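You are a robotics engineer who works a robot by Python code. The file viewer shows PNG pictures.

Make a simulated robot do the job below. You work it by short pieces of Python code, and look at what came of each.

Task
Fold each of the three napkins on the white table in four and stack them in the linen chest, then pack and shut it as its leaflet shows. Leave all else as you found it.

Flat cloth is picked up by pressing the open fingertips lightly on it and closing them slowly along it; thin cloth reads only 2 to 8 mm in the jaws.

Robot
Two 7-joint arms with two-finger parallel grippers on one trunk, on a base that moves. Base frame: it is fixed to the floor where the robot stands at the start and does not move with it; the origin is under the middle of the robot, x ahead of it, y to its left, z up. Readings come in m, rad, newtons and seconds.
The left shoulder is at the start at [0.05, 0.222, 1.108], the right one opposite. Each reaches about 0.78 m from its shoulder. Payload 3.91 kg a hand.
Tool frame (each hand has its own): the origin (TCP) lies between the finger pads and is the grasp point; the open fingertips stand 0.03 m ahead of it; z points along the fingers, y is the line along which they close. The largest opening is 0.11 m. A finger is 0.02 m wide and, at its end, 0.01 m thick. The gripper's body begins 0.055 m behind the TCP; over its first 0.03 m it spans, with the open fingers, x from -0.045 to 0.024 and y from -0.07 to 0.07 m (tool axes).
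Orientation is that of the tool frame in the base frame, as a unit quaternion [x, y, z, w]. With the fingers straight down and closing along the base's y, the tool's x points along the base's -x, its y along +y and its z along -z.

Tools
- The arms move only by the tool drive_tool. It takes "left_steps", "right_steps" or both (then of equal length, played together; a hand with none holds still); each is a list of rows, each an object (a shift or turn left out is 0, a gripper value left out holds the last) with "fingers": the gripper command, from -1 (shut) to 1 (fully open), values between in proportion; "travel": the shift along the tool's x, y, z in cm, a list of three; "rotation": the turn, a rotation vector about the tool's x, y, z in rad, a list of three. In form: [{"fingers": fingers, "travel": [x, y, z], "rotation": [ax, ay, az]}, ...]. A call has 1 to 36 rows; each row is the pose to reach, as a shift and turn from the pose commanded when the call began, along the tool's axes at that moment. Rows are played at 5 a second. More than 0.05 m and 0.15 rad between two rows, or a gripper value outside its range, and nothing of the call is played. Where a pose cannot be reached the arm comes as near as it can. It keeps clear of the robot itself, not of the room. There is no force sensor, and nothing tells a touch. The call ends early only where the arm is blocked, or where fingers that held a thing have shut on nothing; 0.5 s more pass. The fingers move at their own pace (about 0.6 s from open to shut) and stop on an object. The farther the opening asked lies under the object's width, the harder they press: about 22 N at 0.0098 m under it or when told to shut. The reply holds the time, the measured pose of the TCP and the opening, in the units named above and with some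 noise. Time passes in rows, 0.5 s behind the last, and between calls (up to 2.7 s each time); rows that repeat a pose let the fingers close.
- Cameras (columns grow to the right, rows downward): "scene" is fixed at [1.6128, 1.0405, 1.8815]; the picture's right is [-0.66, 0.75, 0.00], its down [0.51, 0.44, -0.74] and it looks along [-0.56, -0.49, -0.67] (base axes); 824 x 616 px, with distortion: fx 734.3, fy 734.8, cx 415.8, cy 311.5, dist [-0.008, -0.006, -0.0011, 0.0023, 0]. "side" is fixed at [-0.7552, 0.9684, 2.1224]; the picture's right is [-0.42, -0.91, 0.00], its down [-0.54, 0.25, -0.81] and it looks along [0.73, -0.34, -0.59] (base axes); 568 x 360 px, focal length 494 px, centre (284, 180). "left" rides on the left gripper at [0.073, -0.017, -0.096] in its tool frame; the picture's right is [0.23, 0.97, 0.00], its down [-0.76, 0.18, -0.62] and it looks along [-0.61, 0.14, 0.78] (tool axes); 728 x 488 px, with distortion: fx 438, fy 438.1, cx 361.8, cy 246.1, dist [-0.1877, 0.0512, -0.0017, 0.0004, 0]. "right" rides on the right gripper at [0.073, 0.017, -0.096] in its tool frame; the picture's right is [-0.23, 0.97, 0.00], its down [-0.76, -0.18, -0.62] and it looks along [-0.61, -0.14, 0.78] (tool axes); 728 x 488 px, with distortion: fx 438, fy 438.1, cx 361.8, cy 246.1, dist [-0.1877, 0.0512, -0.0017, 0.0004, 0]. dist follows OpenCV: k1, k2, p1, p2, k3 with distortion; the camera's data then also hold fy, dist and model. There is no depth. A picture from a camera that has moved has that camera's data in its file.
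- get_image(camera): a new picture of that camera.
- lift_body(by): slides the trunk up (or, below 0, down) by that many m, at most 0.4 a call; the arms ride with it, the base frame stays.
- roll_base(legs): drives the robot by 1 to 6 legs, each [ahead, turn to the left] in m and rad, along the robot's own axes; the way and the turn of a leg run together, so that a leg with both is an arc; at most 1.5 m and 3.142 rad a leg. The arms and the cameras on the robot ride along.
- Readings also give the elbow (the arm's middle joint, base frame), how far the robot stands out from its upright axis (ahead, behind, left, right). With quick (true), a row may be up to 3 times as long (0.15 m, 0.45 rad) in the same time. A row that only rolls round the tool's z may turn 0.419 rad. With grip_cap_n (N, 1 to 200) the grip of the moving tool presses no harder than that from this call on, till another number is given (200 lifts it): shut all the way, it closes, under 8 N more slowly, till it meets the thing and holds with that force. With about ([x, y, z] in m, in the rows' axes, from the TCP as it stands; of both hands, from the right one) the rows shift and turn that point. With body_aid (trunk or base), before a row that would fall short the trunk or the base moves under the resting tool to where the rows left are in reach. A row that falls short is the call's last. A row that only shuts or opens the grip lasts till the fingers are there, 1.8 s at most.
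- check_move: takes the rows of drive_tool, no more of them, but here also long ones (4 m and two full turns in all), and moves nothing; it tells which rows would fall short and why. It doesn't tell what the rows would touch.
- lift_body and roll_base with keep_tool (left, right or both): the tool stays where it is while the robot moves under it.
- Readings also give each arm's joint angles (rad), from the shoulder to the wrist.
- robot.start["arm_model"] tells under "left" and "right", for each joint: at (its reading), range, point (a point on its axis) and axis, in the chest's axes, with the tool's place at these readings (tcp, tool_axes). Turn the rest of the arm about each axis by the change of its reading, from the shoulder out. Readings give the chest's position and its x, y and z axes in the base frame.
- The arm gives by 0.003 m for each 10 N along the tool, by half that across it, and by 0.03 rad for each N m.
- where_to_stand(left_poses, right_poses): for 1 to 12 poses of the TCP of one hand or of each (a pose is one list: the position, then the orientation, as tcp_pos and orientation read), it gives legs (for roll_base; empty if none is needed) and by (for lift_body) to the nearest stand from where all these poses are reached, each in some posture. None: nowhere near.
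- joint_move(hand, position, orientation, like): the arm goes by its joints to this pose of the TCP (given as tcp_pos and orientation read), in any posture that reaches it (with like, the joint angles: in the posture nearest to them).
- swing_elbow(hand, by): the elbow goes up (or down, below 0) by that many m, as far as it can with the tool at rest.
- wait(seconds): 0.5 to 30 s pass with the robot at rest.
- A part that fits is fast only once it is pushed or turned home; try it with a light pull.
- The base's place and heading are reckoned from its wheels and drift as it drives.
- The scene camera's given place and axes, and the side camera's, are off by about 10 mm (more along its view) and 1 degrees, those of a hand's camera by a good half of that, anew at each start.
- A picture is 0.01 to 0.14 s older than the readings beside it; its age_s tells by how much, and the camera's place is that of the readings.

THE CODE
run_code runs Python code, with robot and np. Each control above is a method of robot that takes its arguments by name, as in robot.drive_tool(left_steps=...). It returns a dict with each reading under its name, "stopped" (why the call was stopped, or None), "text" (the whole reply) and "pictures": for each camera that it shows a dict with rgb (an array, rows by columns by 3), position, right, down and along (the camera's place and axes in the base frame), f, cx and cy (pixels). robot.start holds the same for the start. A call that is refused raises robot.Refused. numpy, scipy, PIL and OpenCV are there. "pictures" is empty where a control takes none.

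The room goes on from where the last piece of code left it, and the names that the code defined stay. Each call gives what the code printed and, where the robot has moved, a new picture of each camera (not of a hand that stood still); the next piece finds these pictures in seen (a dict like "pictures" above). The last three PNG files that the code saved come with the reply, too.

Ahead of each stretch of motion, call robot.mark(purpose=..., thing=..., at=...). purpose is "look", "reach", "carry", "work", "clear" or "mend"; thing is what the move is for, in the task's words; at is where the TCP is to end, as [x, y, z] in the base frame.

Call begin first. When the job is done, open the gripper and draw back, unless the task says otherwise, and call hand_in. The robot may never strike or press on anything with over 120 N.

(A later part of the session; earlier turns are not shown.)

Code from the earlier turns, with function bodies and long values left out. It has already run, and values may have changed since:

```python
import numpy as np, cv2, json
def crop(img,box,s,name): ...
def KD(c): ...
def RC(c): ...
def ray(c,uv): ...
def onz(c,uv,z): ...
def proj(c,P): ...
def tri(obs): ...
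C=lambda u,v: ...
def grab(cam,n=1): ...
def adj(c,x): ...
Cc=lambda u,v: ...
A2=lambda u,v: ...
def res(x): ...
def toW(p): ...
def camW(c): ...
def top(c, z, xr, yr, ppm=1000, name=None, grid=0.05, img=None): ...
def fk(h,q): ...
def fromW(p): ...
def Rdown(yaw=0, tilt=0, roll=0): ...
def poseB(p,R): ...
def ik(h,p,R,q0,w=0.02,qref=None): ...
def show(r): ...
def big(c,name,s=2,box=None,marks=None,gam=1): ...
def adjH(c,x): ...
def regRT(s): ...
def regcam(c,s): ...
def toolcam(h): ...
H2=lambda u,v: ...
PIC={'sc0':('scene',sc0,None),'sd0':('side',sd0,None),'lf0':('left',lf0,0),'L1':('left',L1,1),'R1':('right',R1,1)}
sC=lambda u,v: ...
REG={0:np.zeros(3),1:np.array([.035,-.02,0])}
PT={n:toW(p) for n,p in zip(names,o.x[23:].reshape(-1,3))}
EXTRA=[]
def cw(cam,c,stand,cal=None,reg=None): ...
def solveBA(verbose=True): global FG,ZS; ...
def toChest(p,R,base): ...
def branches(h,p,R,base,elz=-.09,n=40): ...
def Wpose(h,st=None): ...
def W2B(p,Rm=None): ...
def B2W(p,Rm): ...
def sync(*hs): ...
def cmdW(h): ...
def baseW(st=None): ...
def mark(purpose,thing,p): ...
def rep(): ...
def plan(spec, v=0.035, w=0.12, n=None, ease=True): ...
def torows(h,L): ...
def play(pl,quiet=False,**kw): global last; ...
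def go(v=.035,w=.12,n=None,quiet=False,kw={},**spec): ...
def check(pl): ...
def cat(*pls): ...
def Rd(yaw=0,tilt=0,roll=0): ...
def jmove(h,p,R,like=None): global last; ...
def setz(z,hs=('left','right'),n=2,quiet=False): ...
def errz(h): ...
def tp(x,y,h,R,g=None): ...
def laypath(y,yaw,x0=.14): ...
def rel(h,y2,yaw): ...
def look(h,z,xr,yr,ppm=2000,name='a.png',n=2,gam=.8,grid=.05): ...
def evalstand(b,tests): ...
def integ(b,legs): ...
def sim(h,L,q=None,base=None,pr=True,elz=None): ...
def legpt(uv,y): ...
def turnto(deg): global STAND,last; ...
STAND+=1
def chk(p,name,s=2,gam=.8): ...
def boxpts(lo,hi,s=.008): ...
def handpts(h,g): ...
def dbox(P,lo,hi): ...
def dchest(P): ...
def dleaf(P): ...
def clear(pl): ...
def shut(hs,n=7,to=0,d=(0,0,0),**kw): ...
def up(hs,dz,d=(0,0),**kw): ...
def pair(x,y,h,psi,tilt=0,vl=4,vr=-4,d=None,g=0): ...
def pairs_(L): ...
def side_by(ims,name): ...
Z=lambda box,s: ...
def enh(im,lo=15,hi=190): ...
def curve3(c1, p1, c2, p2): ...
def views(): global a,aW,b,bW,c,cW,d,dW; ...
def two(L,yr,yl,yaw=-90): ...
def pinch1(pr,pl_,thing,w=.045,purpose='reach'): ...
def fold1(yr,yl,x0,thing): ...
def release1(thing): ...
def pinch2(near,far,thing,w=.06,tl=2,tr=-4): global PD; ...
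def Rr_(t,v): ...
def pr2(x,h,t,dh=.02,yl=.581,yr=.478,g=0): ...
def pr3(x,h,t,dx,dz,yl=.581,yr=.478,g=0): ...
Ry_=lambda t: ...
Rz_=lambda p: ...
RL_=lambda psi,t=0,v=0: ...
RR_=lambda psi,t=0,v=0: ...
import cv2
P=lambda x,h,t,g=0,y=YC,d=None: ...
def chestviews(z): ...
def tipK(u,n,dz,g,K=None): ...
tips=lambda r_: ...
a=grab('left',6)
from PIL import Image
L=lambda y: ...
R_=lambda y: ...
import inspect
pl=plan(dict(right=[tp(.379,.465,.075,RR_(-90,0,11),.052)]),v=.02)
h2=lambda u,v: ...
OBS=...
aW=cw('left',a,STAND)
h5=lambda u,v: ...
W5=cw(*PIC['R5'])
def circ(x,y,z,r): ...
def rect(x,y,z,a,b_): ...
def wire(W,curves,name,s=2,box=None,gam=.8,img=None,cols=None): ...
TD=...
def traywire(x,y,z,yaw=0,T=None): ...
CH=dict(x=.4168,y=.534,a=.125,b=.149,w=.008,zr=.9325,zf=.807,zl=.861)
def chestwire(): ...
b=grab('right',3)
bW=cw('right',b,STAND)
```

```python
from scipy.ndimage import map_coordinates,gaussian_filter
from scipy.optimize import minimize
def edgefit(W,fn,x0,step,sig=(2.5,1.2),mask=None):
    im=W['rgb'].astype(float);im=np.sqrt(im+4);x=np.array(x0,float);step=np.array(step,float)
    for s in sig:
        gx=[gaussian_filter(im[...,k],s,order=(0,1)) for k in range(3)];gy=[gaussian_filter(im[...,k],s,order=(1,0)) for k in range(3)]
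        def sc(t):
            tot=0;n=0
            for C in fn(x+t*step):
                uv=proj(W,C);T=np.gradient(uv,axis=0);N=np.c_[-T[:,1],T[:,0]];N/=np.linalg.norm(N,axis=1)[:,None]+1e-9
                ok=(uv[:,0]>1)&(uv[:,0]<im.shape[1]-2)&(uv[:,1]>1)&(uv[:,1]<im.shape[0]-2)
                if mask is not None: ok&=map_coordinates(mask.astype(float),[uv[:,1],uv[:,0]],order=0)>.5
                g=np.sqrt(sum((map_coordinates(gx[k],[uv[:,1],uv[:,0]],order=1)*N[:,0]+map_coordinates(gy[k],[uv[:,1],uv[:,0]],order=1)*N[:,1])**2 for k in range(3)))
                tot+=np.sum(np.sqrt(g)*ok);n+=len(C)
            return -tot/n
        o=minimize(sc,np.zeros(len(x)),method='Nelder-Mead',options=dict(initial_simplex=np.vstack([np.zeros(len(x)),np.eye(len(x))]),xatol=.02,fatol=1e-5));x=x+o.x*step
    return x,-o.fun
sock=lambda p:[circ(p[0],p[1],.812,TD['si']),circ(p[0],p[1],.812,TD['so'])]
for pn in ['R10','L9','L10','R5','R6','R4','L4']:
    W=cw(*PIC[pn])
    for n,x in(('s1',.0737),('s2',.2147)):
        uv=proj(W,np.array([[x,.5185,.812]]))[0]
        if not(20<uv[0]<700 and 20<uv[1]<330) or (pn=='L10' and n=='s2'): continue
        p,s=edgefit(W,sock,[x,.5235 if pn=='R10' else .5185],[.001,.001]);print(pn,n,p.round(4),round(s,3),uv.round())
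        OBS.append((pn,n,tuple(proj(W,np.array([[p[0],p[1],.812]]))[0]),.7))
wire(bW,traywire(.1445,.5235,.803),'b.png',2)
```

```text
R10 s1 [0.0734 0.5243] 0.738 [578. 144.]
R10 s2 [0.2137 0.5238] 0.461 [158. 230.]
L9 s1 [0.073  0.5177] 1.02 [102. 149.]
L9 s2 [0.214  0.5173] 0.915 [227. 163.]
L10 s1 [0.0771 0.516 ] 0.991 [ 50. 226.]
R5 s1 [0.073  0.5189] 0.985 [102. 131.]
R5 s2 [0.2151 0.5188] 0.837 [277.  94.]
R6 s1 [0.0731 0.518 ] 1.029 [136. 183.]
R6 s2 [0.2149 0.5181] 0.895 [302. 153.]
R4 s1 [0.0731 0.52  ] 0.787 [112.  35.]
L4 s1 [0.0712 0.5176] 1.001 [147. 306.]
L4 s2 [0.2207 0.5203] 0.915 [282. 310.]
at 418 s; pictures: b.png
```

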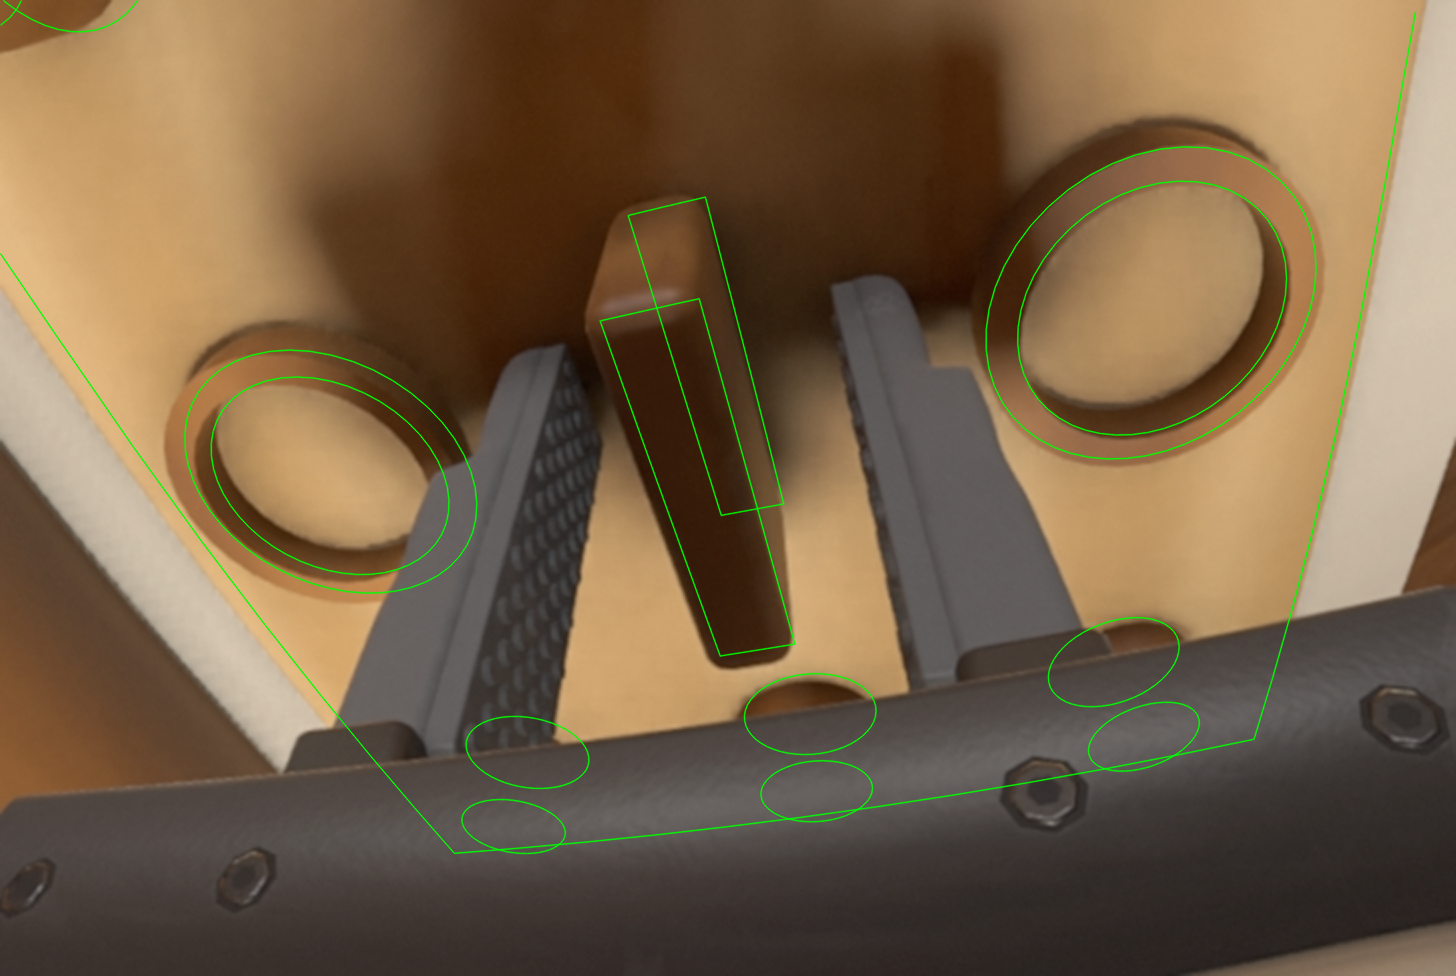

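```python
OBS[:]=[o for o in OBS if o[1] not in('s1','s2')]
sock3=lambda p:[circ(p[0],p[1],p[2],TD['si']),circ(p[0],p[1],p[2],TD['so'])]
TD.update(si=.0222,so=.0275)
ims=[]
for pn,n,x,y in [('R10','s1',.0735,.5235),('R10','s2',.2155,.5235),('L9','s1',.073,.5177),('L9','s2',.214,.5175),('R5','s1',.073,.519),('R5','s2',.215,.519),('R6','s1',.073,.518),('R6','s2',.215,.518),('L10','s1',.074,.517)]:
    W=cw(*PIC[pn]);p,s=edgefit(W,sock3,[x,y,.812],[.001,.001,.001],sig=(1.5,.9));uv=proj(W,np.array([p]))[0];print(pn,n,p.round(4),round(s,3))
    OBS.append((pn,n,tuple(uv),.7));r=105 if pn=='R10' else 50;u,v=uv.round().astype(int)
    im=wire(W,sock3(p),None,300/(2*r),(max(u-r,0),max(v-r,0),max(u-r,0)+2*r,max(v-r,0)+2*r));ims.append(cv2.resize(im,(300,300)))
Image.fromarray(np.vstack([np.hstack(ims[:5]),np.hstack(ims[5:]+[ims[0]*0])])).save('a.png')
OBS+=[('R10','hf',h2(643,312),1.5),('R6','hf',h2(439,441),1.5),('L9','hf',h5(652,962),1.5),('R10','hn',h2(752,662),1.5),('R6','hn',h2(381,294),1.5),('L9','hn',h5(642,728),1.5)]
solveBA();print({k:PT[k] for k in('s1','s2','hn','hf','trayNL','trayFL','trayFR','trayNR','chFL','chNL','chNR','chFR')})
```

```text
R10 s1 [0.0737 0.5239 0.8127] 0.969
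R10 s2 [0.2128 0.5247 0.8126] 0.479
L9 s1 [0.0689 0.5106 0.8019] 1.141
L9 s2 [0.2134 0.5117 0.8041] 1.026
R5 s1 [0.0702 0.5177 0.8081] 1.086
R5 s2 [0.2138 0.5172 0.8069] 0.936
R6 s1 [0.0696 0.5157 0.8071] 1.135
R6 s2 [0.2137 0.5155 0.8063] 0.998
L10 s1 [0.0752 0.5139 0.8092] 1.01
sc0 {'purNL': (0.8, -0.0), 'chFLb': (0.4, 0.9), 'chFRb': (-1.8, -0.9)} rms 0.5
sd0 {'tblNL': (0.1, -1.4), 'trayFR': (-0.8, -0.1), 'trayNR': (1.1, -0.2), 'tealNR': (1.0, 0.0), 'r1': (0.4, 1.2)} rms 0.5
lf0 {} rms 0.49
L1 {} rms 0.23
R1 {'chNL': (-0.7, 2.8)} rms 0.93
L2 {} rms 0.33
R2 {} rms 0.47
R3 {} rms 0.31
L4 {} rms 0.82
R4 {} rms 0.81
R5 {'s2': (-1.5, -0.2)} rms 0.9
L5 {'trayFR': (1.6, 2.2)} rms 1.17
L6 {} rms 0.43
R6 {'s2': (-1.4, -0.4)} rms 0.43
L9 {} rms 0.49
L10 {'s1': (-4.4, -1.1)} rms 1.38
R10 {'s2': (-7.2, -0.2)} rms 2.55
kn sc0 0 [-1.8887  2.3959]
fing left [ 0.4 -1.3 -0.1  1.2 -1.3 -0.  -0.  -0.4]
fing right [ 0.7 -0.   0.8 -0.3  2.1  0.8  3.4  0.1]
cost 75.3788358593778 
CAL {'scene': array([-0.0019, -0.0049, -0.0113, -0.0116,  0.0036,  0.0031]), 'side': array([ 0.0015, -0.0003, -0.0004,  0.0034,  0.0085,  0.0059]), 'left': array([ 0.0001, -0.0022,  0.0038,  0.0009, -0.0076, -0.0023]), 'right': array([ 0.0025,  0.0002,  0.008 , -0.0068,  0.0009, -0.0026])} 
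REG {0: array([0., 0., 0.]), 1: array([ 0.0324, -0.0224, -0.0039]), 2: array([ 0.0314, -0.0225, -0.0037]), 3: array([ 0.0344, -0.0197, -0.0108]), 4: array([ 0.0343, -0.0201, -0.0116]), 5: array([ 0.0344, -0.0218, -0.0118]), 6: array([-20.7992,  14.5163, -11.3379]), 7: array([-12.7967,  -6.4001,  13.306 ]), 8: array([-8.042 ,  6.8463, -6.7483]), 9: array([5.4481, 5.4534, 1.6899]), 10: array([ 0.0354, -0.0227, -0.0135])} 
ZS [0.799  0.8033 0.9327 0.8012 0.8309] FG [0.0096 0.056  0.0297]
code11:67: RuntimeWarning: invalid value encountered in sqrt
  cov=np.linalg.pinv(o.jac.T@o.jac);print('sd',np.sqrt(np.diag(cov))[:24+3*len(rk)+nz])
sd [0.0046 0.0038 0.0028 0.0021 0.0025 0.0021 0.0049 0.0047 0.0048 0.0022 0.0025 0.0027 0.0004 0.0008 0.0009 0.0018 0.0016 0.0016 0.0006 0.0008 0.0009 0.0025
 0.0022 0.0017 0.0019 0.002  0.0032 0.0019 0.0021 0.0032 0.002  0.002  0.0034 0.0021 0.0021 0.0037 0.002  0.0021 0.0038 0.        nan 0.     0.        nan
    nan    nan 0.        nan 0.        nan 0.     0.002  0.0021 0.0035 0.0011 0.0011 0.0012 0.0007 0.0012]
{'s1': array([0.075 , 0.5196, 0.8156]), 's2': array([0.2141, 0.52  , 0.815 ]), 'hn': array([0.1454, 0.5507, 0.8409]), 'hf': array([0.1447, 0.4894, 0.8417]), 'trayNL': array([0.0303, 0.3805, 0.8037]), 'trayFL': array([0.0307, 0.6573, 0.8033]), 'trayFR': array([0.2572, 0.6573, 0.8032]), 'trayNR': array([0.2579, 0.38  , 0.8033]), 'chFL': array([0.2906, 0.6834, 0.9328]), 'chNL': array([0.2921, 0.3838, 0.9327]), 'chNR': array([0.5406, 0.3868, 0.9327]), 'chFR': array([0.54  , 0.6829, 0.9328])}
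at 418 s; pictures: a.png
```

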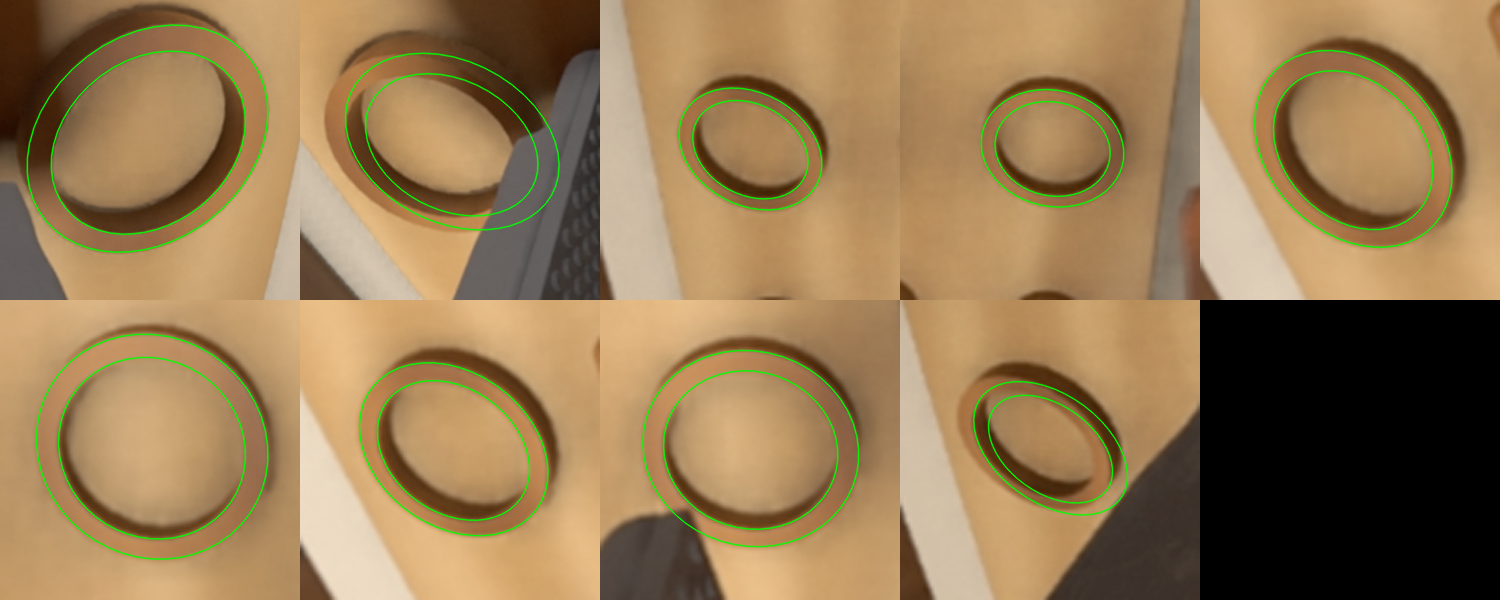

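```python
for k in(6,7,8,9): REG.pop(k)
OBS[:]=[o for o in OBS if (o[0],o[1]) not in(('R10','s2'),('L10','s1'))]
TD.update(si=.022,so=.027);ims=[]
for pn,n,uv in [('R10','s2',h2(312,478)),('L10','s1',h2(99,451))]:
    W=cw(*PIC[pn]);p0=onz(W,[uv],.8145)[0];p,s=edgefit(W,sock3,p0,[.0005,.0005,.0005],sig=(1.0,));uv=proj(W,np.array([p]))[0];print(pn,n,p0,p.round(4),round(s,3))
    OBS.append((pn,n,tuple(uv),.9));r=105 if pn=='R10' else 50;u,v=uv.round().astype(int)
    ims.append(cv2.resize(wire(W,sock3(p),None,400/(2*r),(max(u-r,0),max(v-r,0),max(u-r,0)+2*r,max(v-r,0)+2*r)),(400,400)))
Image.fromarray(np.hstack(ims)).save('a.png')
solveBA();print({k:PT[k] for k in('s1','s2','hn','hf','trayNL','trayFL','trayFR','trayNR','chFL','chNL','chNR','chFR')})
tc=np.mean([PT[k] for k in('trayNL','trayFL','trayFR','trayNR')],0);print(tc,np.mean([PT[k] for k in('chFL','chNL','chNR','chFR')],0))
TD.update(sh=PT['s1'][2]-tc[2],hh=.038);bW=cw(*PIC['R10']);wire(bW,traywire(*tc),'b.png',2);print(cmdW('right'))
```

```text
R10 s2 [0.216  0.5177 0.8145] [0.2168 0.5196 0.8156] 0.813
L10 s1 [0.0749 0.5217 0.8145] [0.0691 0.5144 0.8093] 1.121
sc0 {'chFLb': (0.5, 0.9), 'chFRb': (-1.7, -0.8)} rms 0.49
sd0 {'tblNL': (0.0, -1.4), 'trayNR': (1.1, -0.2), 'tealNR': (1.1, 0.0), 'r1': (0.3, 1.1), 'lidNL': (-0.9, -0.2)} rms 0.49
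lf0 {} rms 0.48
L1 {} rms 0.16
R1 {'chNL': (-0.8, 2.6)} rms 0.86
L2 {} rms 0.3
R2 {} rms 0.48
R3 {} rms 0.27
L4 {} rms 0.79
R4 {} rms 0.8
R5 {} rms 0.82
L5 {'trayFR': (1.4, 2.3)} rms 1.17
L6 {} rms 0.39
R6 {} rms 0.55
L9 {'trayFL': (-0.3, -1.5)} rms 0.47
L10 {'r6': (-0.1, 1.4)} rms 0.66
R10 {} rms 0.18
kn sc0 0 [-1.7956  2.2777]
fing left [ 0.6 -1.6  0.1  0.9 -1.4 -0.  -0.2 -0.4]
fing right [ 0.  -0.2  0.  -0.5  1.   1.   2.3  0.2]
cost 54.640440670797844 
CAL {'scene': array([-0.0014, -0.0058, -0.011 , -0.011 ,  0.004 ,  0.0025]), 'side': array([ 0.0008, -0.    ,  0.0007,  0.0033,  0.0081,  0.0058]), 'left': array([ 0.    , -0.0019,  0.0046,  0.0013, -0.0079, -0.0015]), 'right': array([ 0.0027,  0.0006,  0.0086, -0.007 , -0.    , -0.0018])} 
REG {0: array([0., 0., 0.]), 1: array([ 0.0321, -0.0227, -0.005 ]), 2: array([ 0.0314, -0.022 , -0.0057]), 3: array([ 0.0347, -0.019 , -0.0116]), 4: array([ 0.0344, -0.0194, -0.0131]), 5: array([ 0.0344, -0.0213, -0.0134]), 10: array([ 0.0354, -0.022 , -0.0133])} 
ZS [0.7989 0.8033 0.9326 0.8011 0.8309] FG [0.0095 0.0554 0.0288]
sd [0.0045 0.0039 0.0027 0.0021 0.0024 0.0021 0.0048 0.0046 0.0048 0.0022 0.0025 0.0027 0.0004 0.0008 0.0008 0.0017 0.0014 0.0016 0.0005 0.0009 0.0008 0.0025
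 0.0021 0.0016 0.0019 0.002  0.0031 0.0019 0.0021 0.0031 0.002  0.002  0.0033 0.002  0.0021 0.0036 0.002  0.0021 0.0037 0.002  0.002  0.0035 0.0011 0.001
 0.0012 0.0007 0.0012]
{'s1': array([0.0754, 0.5202, 0.8165]), 's2': array([0.2155, 0.5202, 0.8168]), 'hn': array([0.1453, 0.5509, 0.8415]), 'hf': array([0.1445, 0.4902, 0.8427]), 'trayNL': array([0.0306, 0.3806, 0.8036]), 'trayFL': array([0.0311, 0.6572, 0.8032]), 'trayFR': array([0.2575, 0.6571, 0.8031]), 'trayNR': array([0.258 , 0.38  , 0.8033]), 'chFL': array([0.2908, 0.6832, 0.9327]), 'chNL': array([0.2922, 0.3838, 0.9326]), 'chNR': array([0.5408, 0.3869, 0.9326]), 'chFR': array([0.5401, 0.683 , 0.9327])}
[0.1443 0.5187 0.8033] [0.416  0.5342 0.9326]
(array([0.1444, 0.5176, 0.841 ]), array([[ 0.0011, -1.    ,  0.    ],
       [-1.    , -0.0011,  0.    ],
       [ 0.    ,  0.    , -1.    ]]))
at 418 s; pictures: a.png, b.png
```

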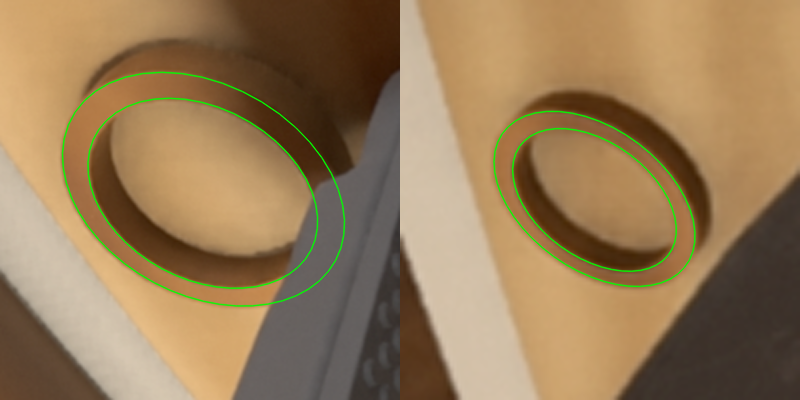

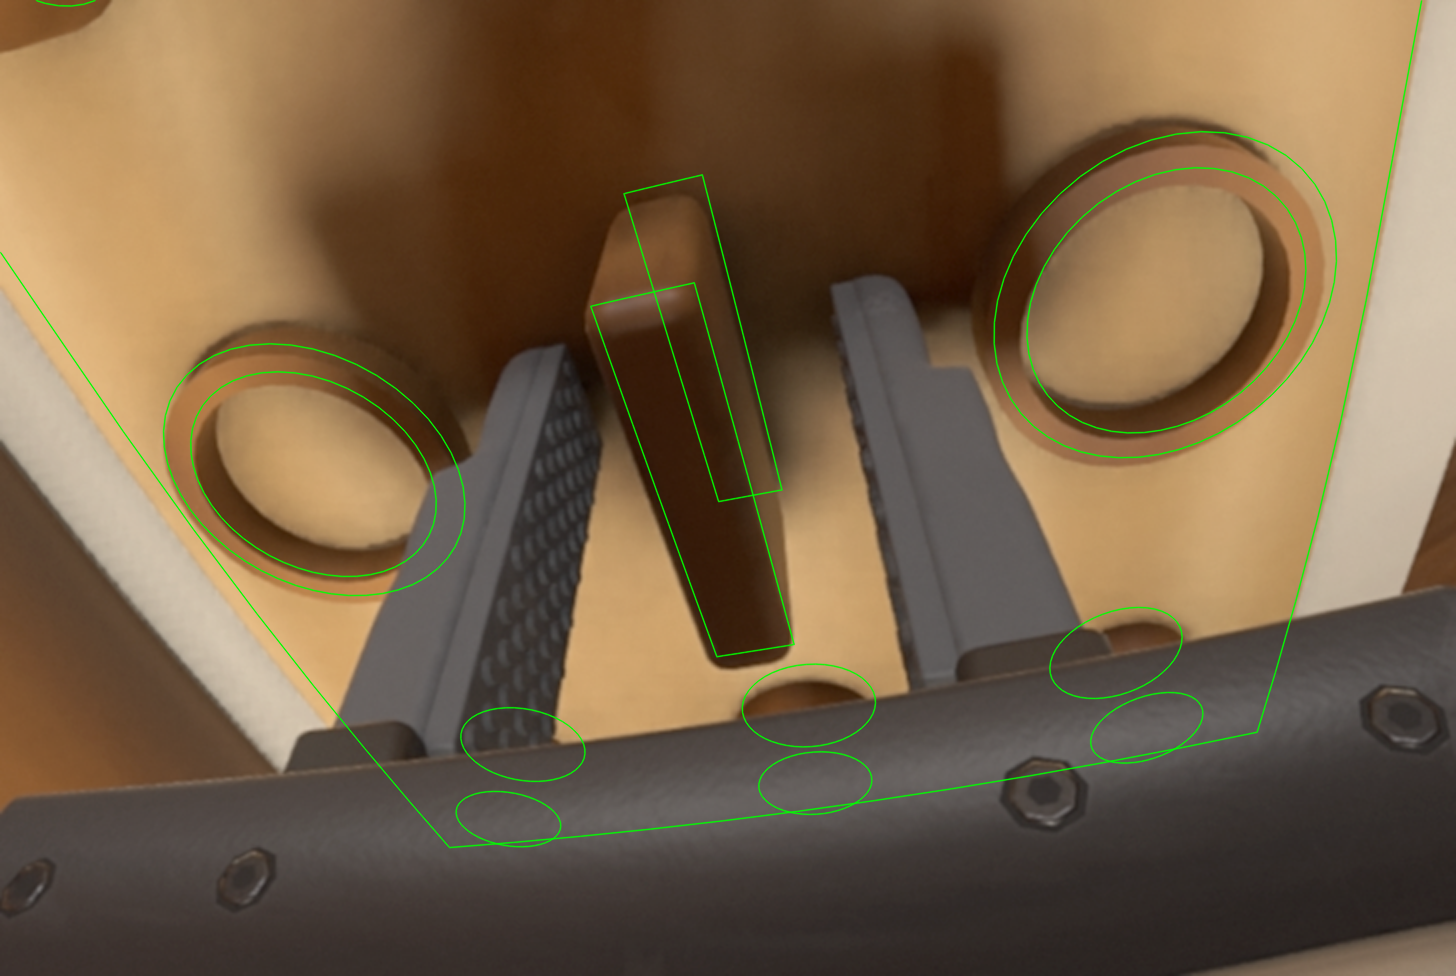

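```python
def exTray(P,zs,reg,cs):
    tc=np.mean([P[k] for k in('trayNL','trayFL','trayFR','trayNR')],0)
    return np.r_[((P['s1']+P['s2'])/2-tc-[0,0,.01])/[.0003,.0003,.0004],((P['hn']+P['hf'])/2-tc)[:2]/.0006]
EXTRA.append(exTray)
solveBA();print({k:PT[k] for k in('s1','s2','hn','hf','trayNL','trayFL','trayFR','trayNR','chFL','chNL','chNR','chFR')})
tc=np.mean([PT[k] for k in('trayNL','trayFL','trayFR','trayNR')],0);cc=np.mean([PT[k] for k in('chFL','chNL','chNR','chFR')],0);print(tc,cc)
TD.update(sh=.01,hh=.036,sx=.0705);bW=cw(*PIC['R10']);wire(bW,traywire(*tc),'b.png',2);print(cmdW('right'))
wire(cw(*PIC['L9']),traywire(*tc)+chestwire(),'a.png',2.4,(20,0,620,380))
```

```text
sc0 {'purNL': (0.8, 0.0), 'chFLb': (0.5, 1.0), 'chFRb': (-1.7, -0.9)} rms 0.53
sd0 {'tblNL': (0.1, -1.3), 'trayFR': (-0.9, -0.2), 'trayNR': (1.0, -0.4), 'tealNR': (1.0, 0.1), 'r1': (0.4, 1.2)} rms 0.5
lf0 {} rms 0.52
L1 {} rms 0.15
R1 {'chNL': (-0.7, 3.1)} rms 0.95
L2 {} rms 0.31
R2 {} rms 0.42
R3 {} rms 0.33
L4 {} rms 0.78
R4 {} rms 0.79
R5 {} rms 0.79
L5 {'trayFR': (1.5, 2.2)} rms 1.23
L6 {} rms 0.42
R6 {} rms 0.49
L9 {'trayFL': (0.0, -1.6), 's2': (1.1, -0.0)} rms 0.5
L10 {'r6': (-0.1, 1.4)} rms 0.56
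R10 {} rms 0.48
kn sc0 0 [-1.8843  2.5569]
fing left [ 0.5 -1.5 -0.   1.  -1.7 -0.2 -0.4 -0.6]
fing right [-0.1  0.1 -0.  -0.4  0.7  1.2  2.   0.4]
cost 60.703228114188406 
CAL {'scene': array([-0.0014, -0.0052, -0.0102, -0.0117,  0.0037,  0.0036]), 'side': array([ 0.0022, -0.0006,  0.0012,  0.0035,  0.0089,  0.0061]), 'left': array([-0.    , -0.0026,  0.004 ,  0.0022, -0.0086, -0.0022]), 'right': array([ 0.003 , -0.0002,  0.0081, -0.0062,  0.0013, -0.0018])} 
REG {0: array([0., 0., 0.]), 1: array([ 0.0321, -0.0232, -0.0037]), 2: array([ 0.0309, -0.0232, -0.0037]), 3: array([ 0.0338, -0.0202, -0.0109]), 4: array([ 0.0338, -0.0211, -0.0128]), 5: array([ 0.0339, -0.0228, -0.0135]), 10: array([ 0.0343, -0.0233, -0.0122])} 
ZS [0.7993 0.8045 0.9329 0.8013 0.8314] FG [0.0096 0.056  0.0301]
sd [0.0045 0.0039 0.0027 0.0021 0.0024 0.0021 0.005  0.0047 0.0048 0.0022 0.0026 0.0027 0.0004 0.0008 0.0008 0.0017 0.0013 0.0016 0.0004 0.0008 0.0008 0.0025
 0.0021 0.0016 0.0019 0.002  0.0031 0.0019 0.0021 0.0031 0.002  0.002  0.0034 0.002  0.0021 0.0037 0.002  0.0021 0.0038 0.002  0.002  0.0035 0.001  0.001
 0.0012 0.0008 0.0012]
{'s1': array([0.0736, 0.5188, 0.8149]), 's2': array([0.2149, 0.5187, 0.8156]), 'hn': array([0.1442, 0.5496, 0.8407]), 'hf': array([0.1435, 0.4885, 0.8415]), 'trayNL': array([0.0308, 0.3807, 0.805 ]), 'trayFL': array([0.0311, 0.6568, 0.8042]), 'trayFR': array([0.2569, 0.6571, 0.8043]), 'trayNR': array([0.2575, 0.3802, 0.8046]), 'chFL': array([0.2899, 0.6829, 0.9329]), 'chNL': array([0.2918, 0.3835, 0.9328]), 'chNR': array([0.5402, 0.3865, 0.9329]), 'chFR': array([0.5392, 0.6827, 0.9329])}
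[0.1441 0.5187 0.8045] [0.4153 0.5339 0.9329]
(array([0.1434, 0.5162, 0.841 ]), array([[ 0.0023, -1.    ,  0.    ],
       [-1.    , -0.0023,  0.    ],
       [ 0.    ,  0.    , -1.    ]]))
at 418 s; pictures: b.png, a.png
```

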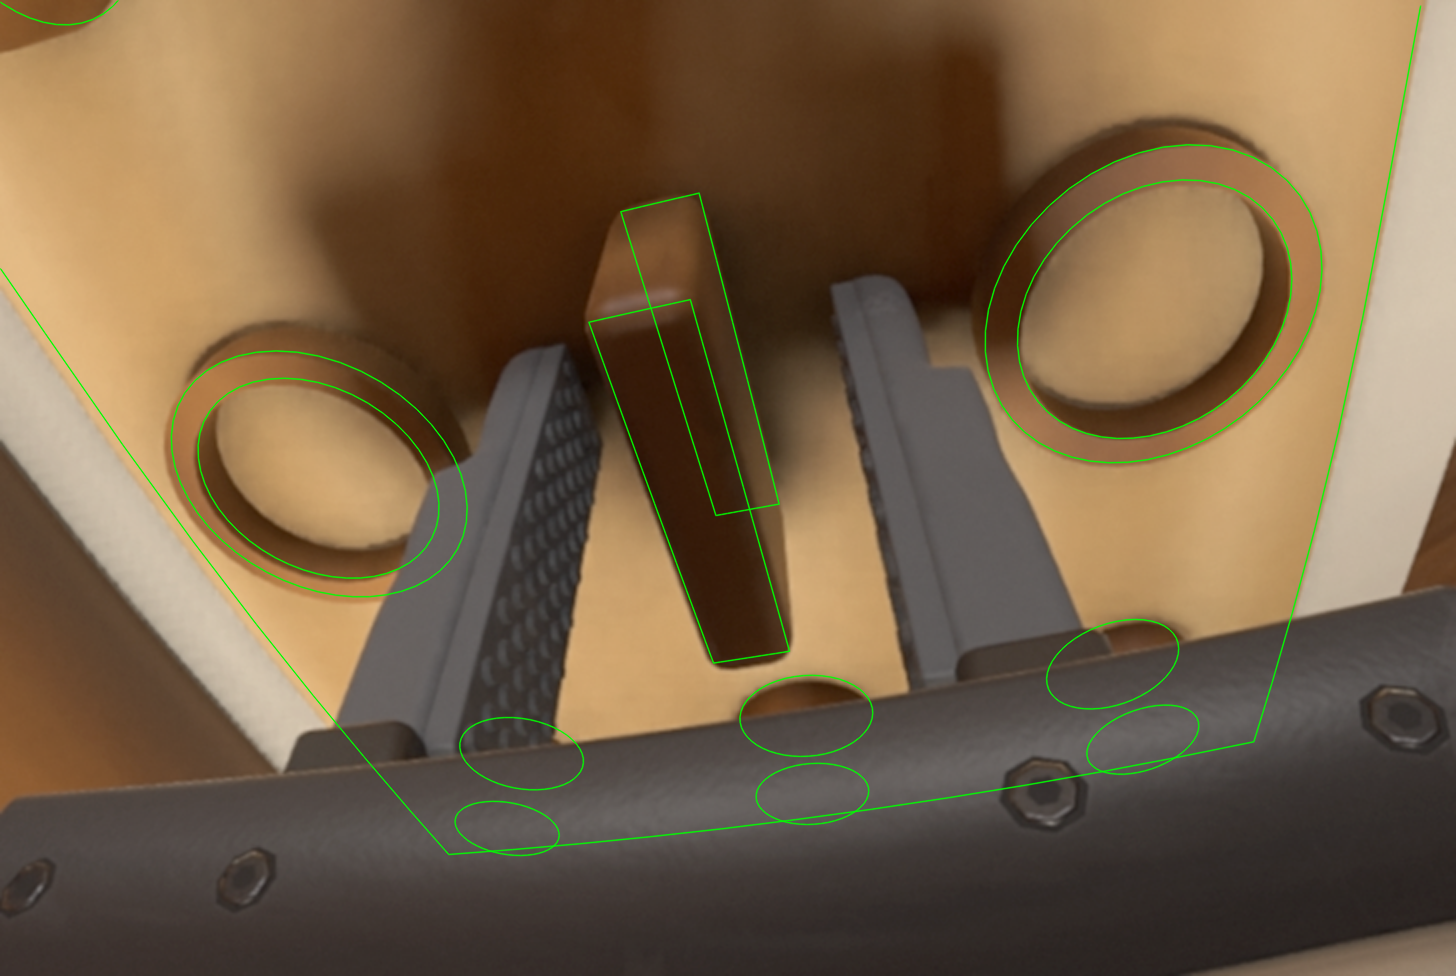

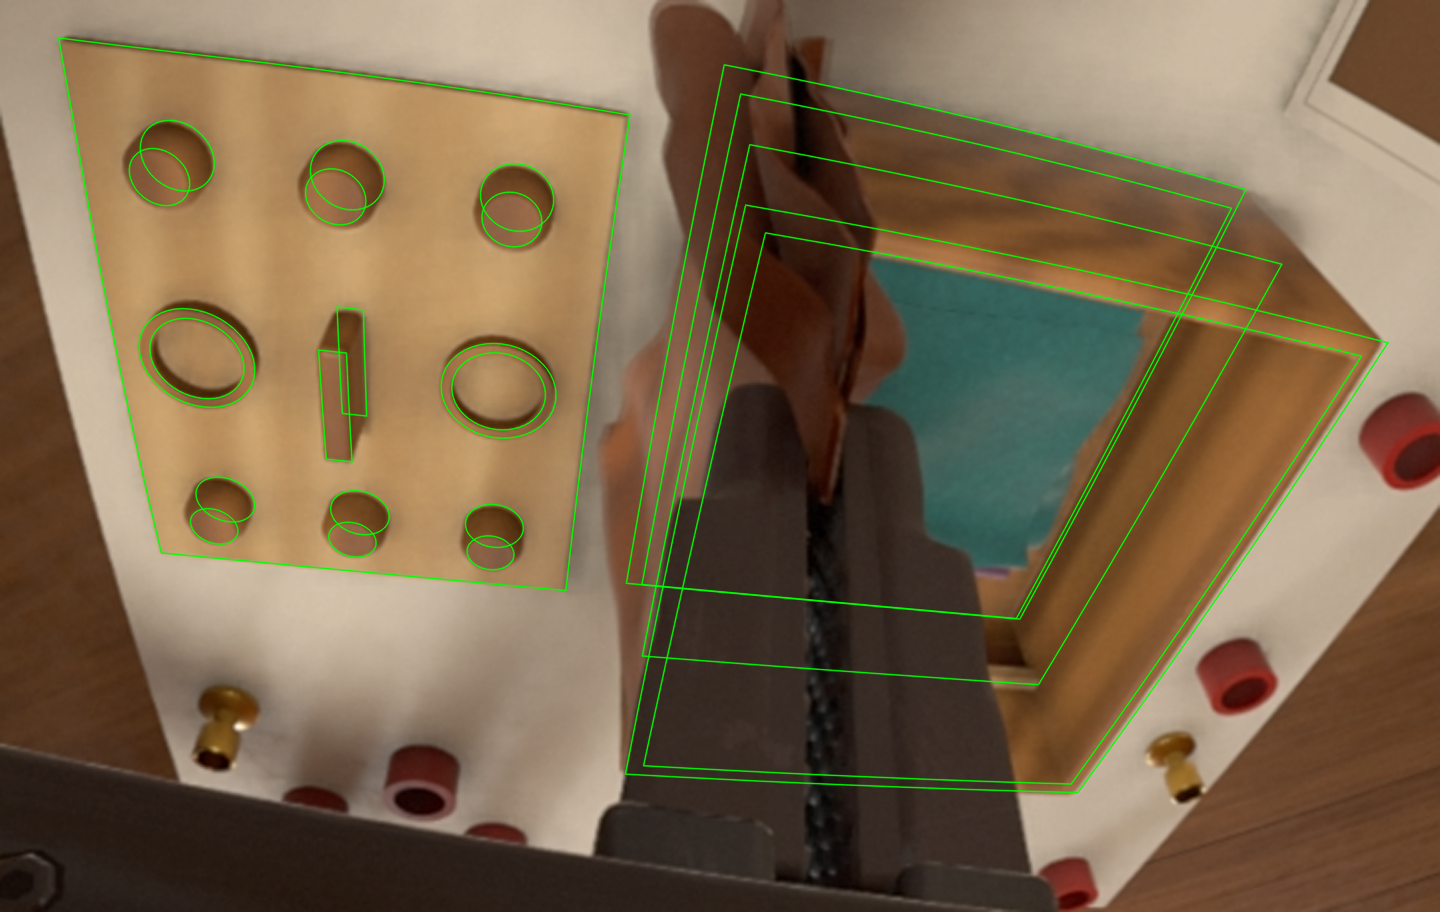

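```python
CH.update(x=.4158,y=.534)
mark('carry','tray',(.415,.5315,.98))
p,R=cmdW('right');play({'right':[(p,R,0)]});
pl=plan(dict(right=[tp(.1445,.5165,.035,R),tp(.150,.519,.115,R),tp(.165,.522,.162,R),tp(.23,.526,.176,R),tp(.38,.531,.172,Rd(-270+.2)),tp(.4155,.5315,.154,Rd(-270+.2))]),v=[.014,.03,.03,.03,.035,.018]);check(pl);clear(pl)
for r in pl['right']:
    t=tips(r)
    if t[0]+.1145>.288 and t[2]-.012<.94: print('LOW',t)
play(pl)
views();PIC['R11']=('right',b,STAND);PIC['L11']=('left',a,STAND)
p,R=Wpose('right');tt=p+R@np.array([-.0025,0,.0365]);print(tt)
wire(aW,traywire(*tt,np.radians(.2))+chestwire()[:2],'a.png',2);wire(bW,traywire(*tt,np.radians(.2))+chestwire()[:2],'b.png',2)
```

```text
left p [0.3337 0.7375 1.0402] err mm [-0.1 -0.5  0.2] rot [-0.    -0.004  0.003] open 0.0903 q [ 1.62  0.41 -1.47  1.59  1.61 -1.69 -0.26] el [0.24 1.01 1.19]
right p [0.143  0.5155 0.8407] err mm [-0.4 -0.7 -0.3] rot [-0.002 -0.002 -0.002] open 0.0137 q [ 1.22  0.92 -1.79  2.24 -2.06  1.33  2.84] el [0.04 0.26 1.11]
base [-0.1291  0.7299  1.1794 -0.1246] stopped None {"right joints allow a turn about the tool's z of": [0.175, -6.109]}
16 every row is in reach
{'hh': (0.1128, 11), 'ch': (0.042, 10), 'leaf': (0.1641, 15), 'zmin': (0.8159, 0)}
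left p [0.334  0.7374 1.0401] err mm [ 0.2 -0.5  0.1] rot [-0.    -0.004  0.003] open 0.0903 q [ 1.61  0.41 -1.46  1.59  1.61 -1.7  -0.26] el [0.24 1.01 1.19]
right p [0.4156 0.5302 0.9837] err mm [ 0.1 -1.3 -0.3] rot [-0.002  0.    -0.004] open 0.0141 q [ 1.55  0.35 -1.55  1.08 -1.6   1.57  2.17] el [0.17 0.38 1.17]
base [-0.1287  0.7298  1.1795 -0.1246] stopped None {"right joints allow a turn about the tool's z of": [0.873, -5.061]}
[0.4156 0.5326 0.9472]
at 422 s; pictures: scene, right, side, a.png, b.png
```

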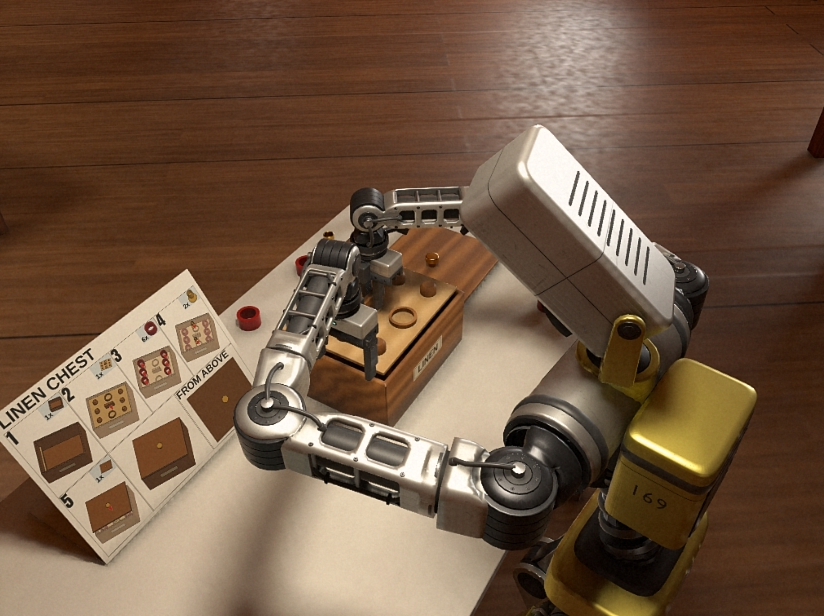

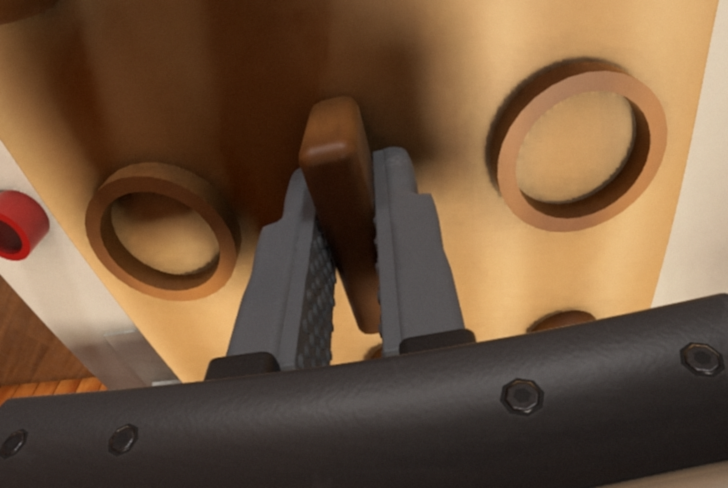

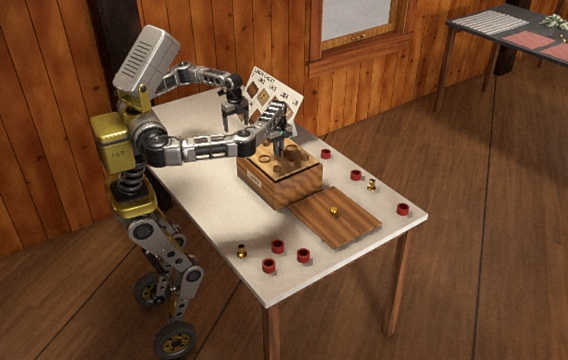

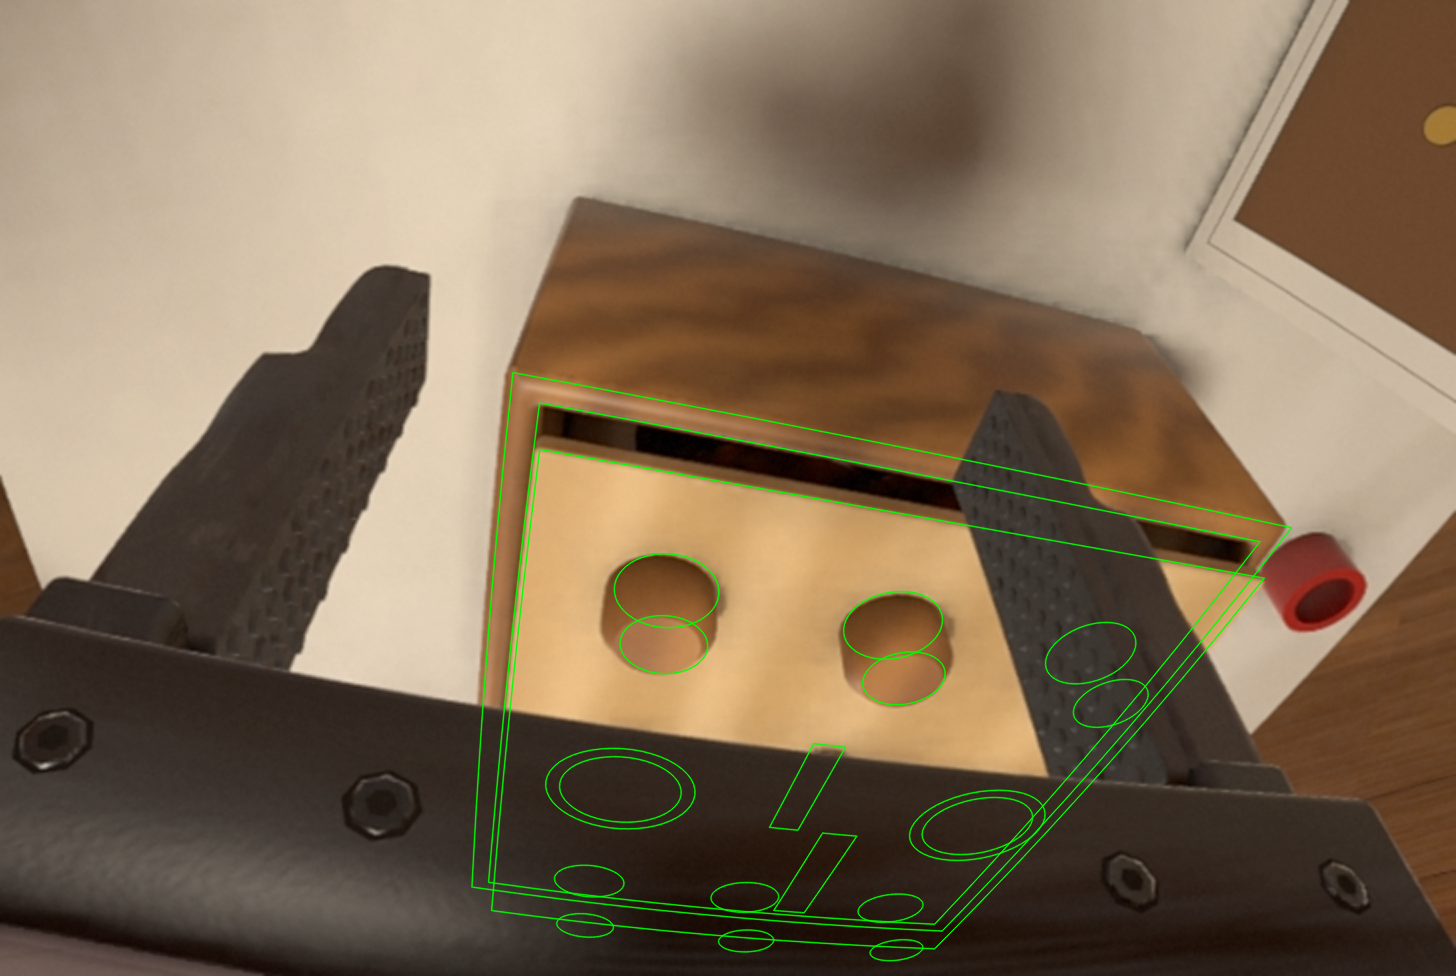

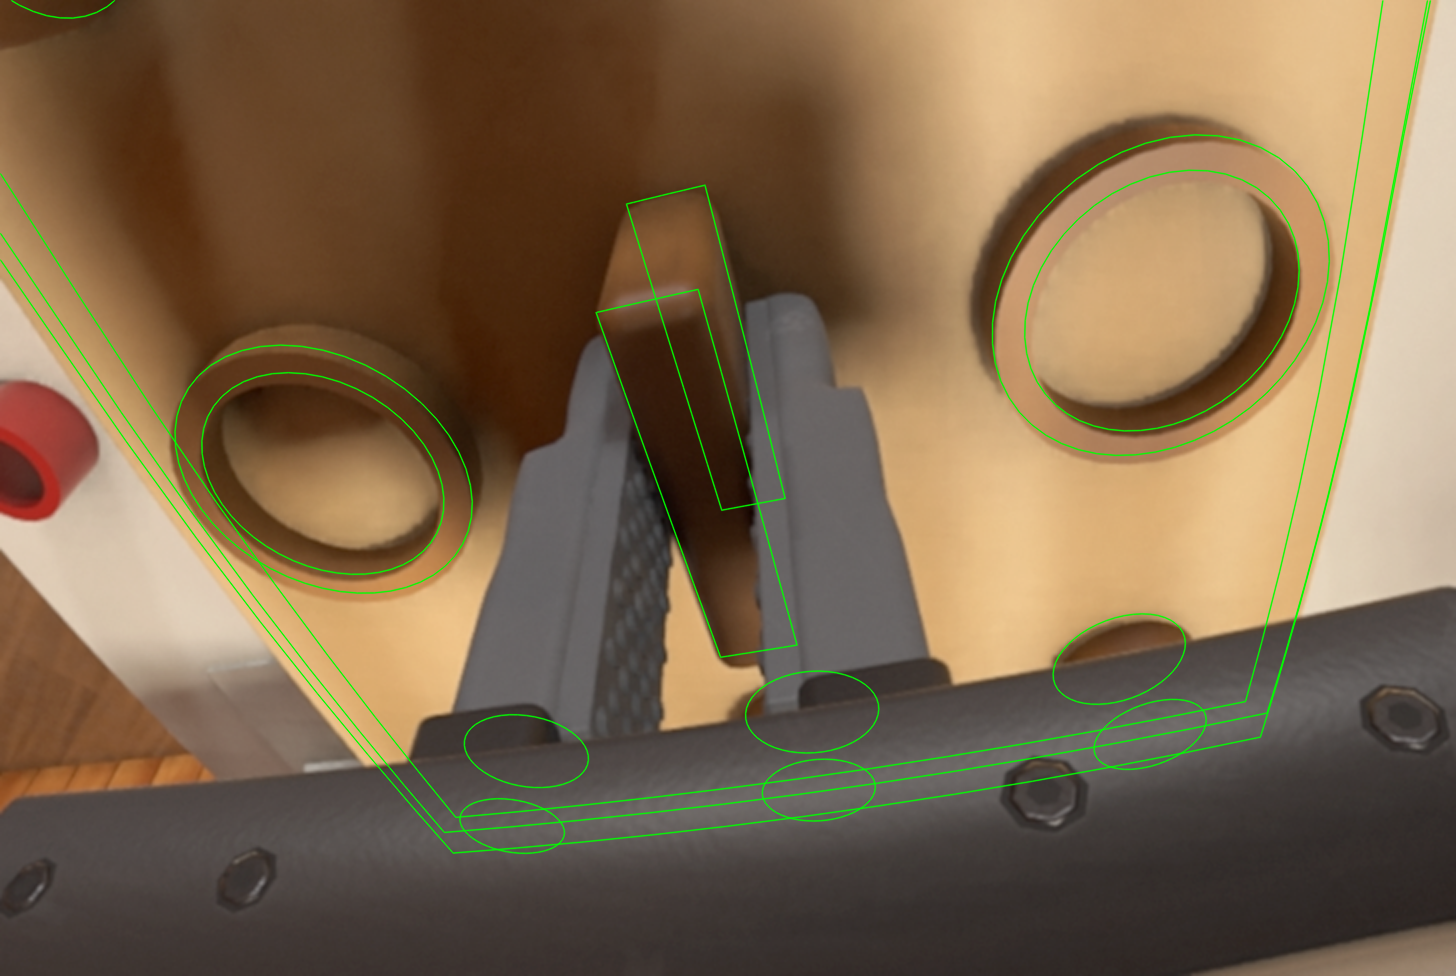

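```python
a=grab('left',6);aW=cw('left',a,STAND)
cv=[traywire(*tt,np.radians(.2))[0],rect(tt[0],tt[1],tt[2]-.0055,TD['a'],TD['b'])]+chestwire()[:2]
i1=wire(aW,cv,None,5,(230,175,330,365),cols=[(0,255,0),(0,128,255),(255,0,255),(255,0,255)]);i2=big(aW,None,5,(230,175,330,365),gam=.8)
i3=wire(aW,cv,None,5,(560,240,660,430),cols=[(0,255,0),(0,128,255),(255,0,255),(255,0,255)])
Image.fromarray(np.hstack([i1,i2,i3])).save('a.png')
c=grab('scene',6);cW=cw('scene',c,None);wire(cW,cv,'s.png',6,(320,250,480,390),cols=[(0,255,0),(0,128,255),(255,0,255),(255,0,255)])
d=grab('side',6);dW=cw('side',d,None);wire(dW,cv,'d.png',10,(228,125,332,200),cols=[(0,255,0),(0,128,255),(255,0,255),(255,0,255)])
```

```text
at 422 s; pictures: a.png, s.png, d.png
```

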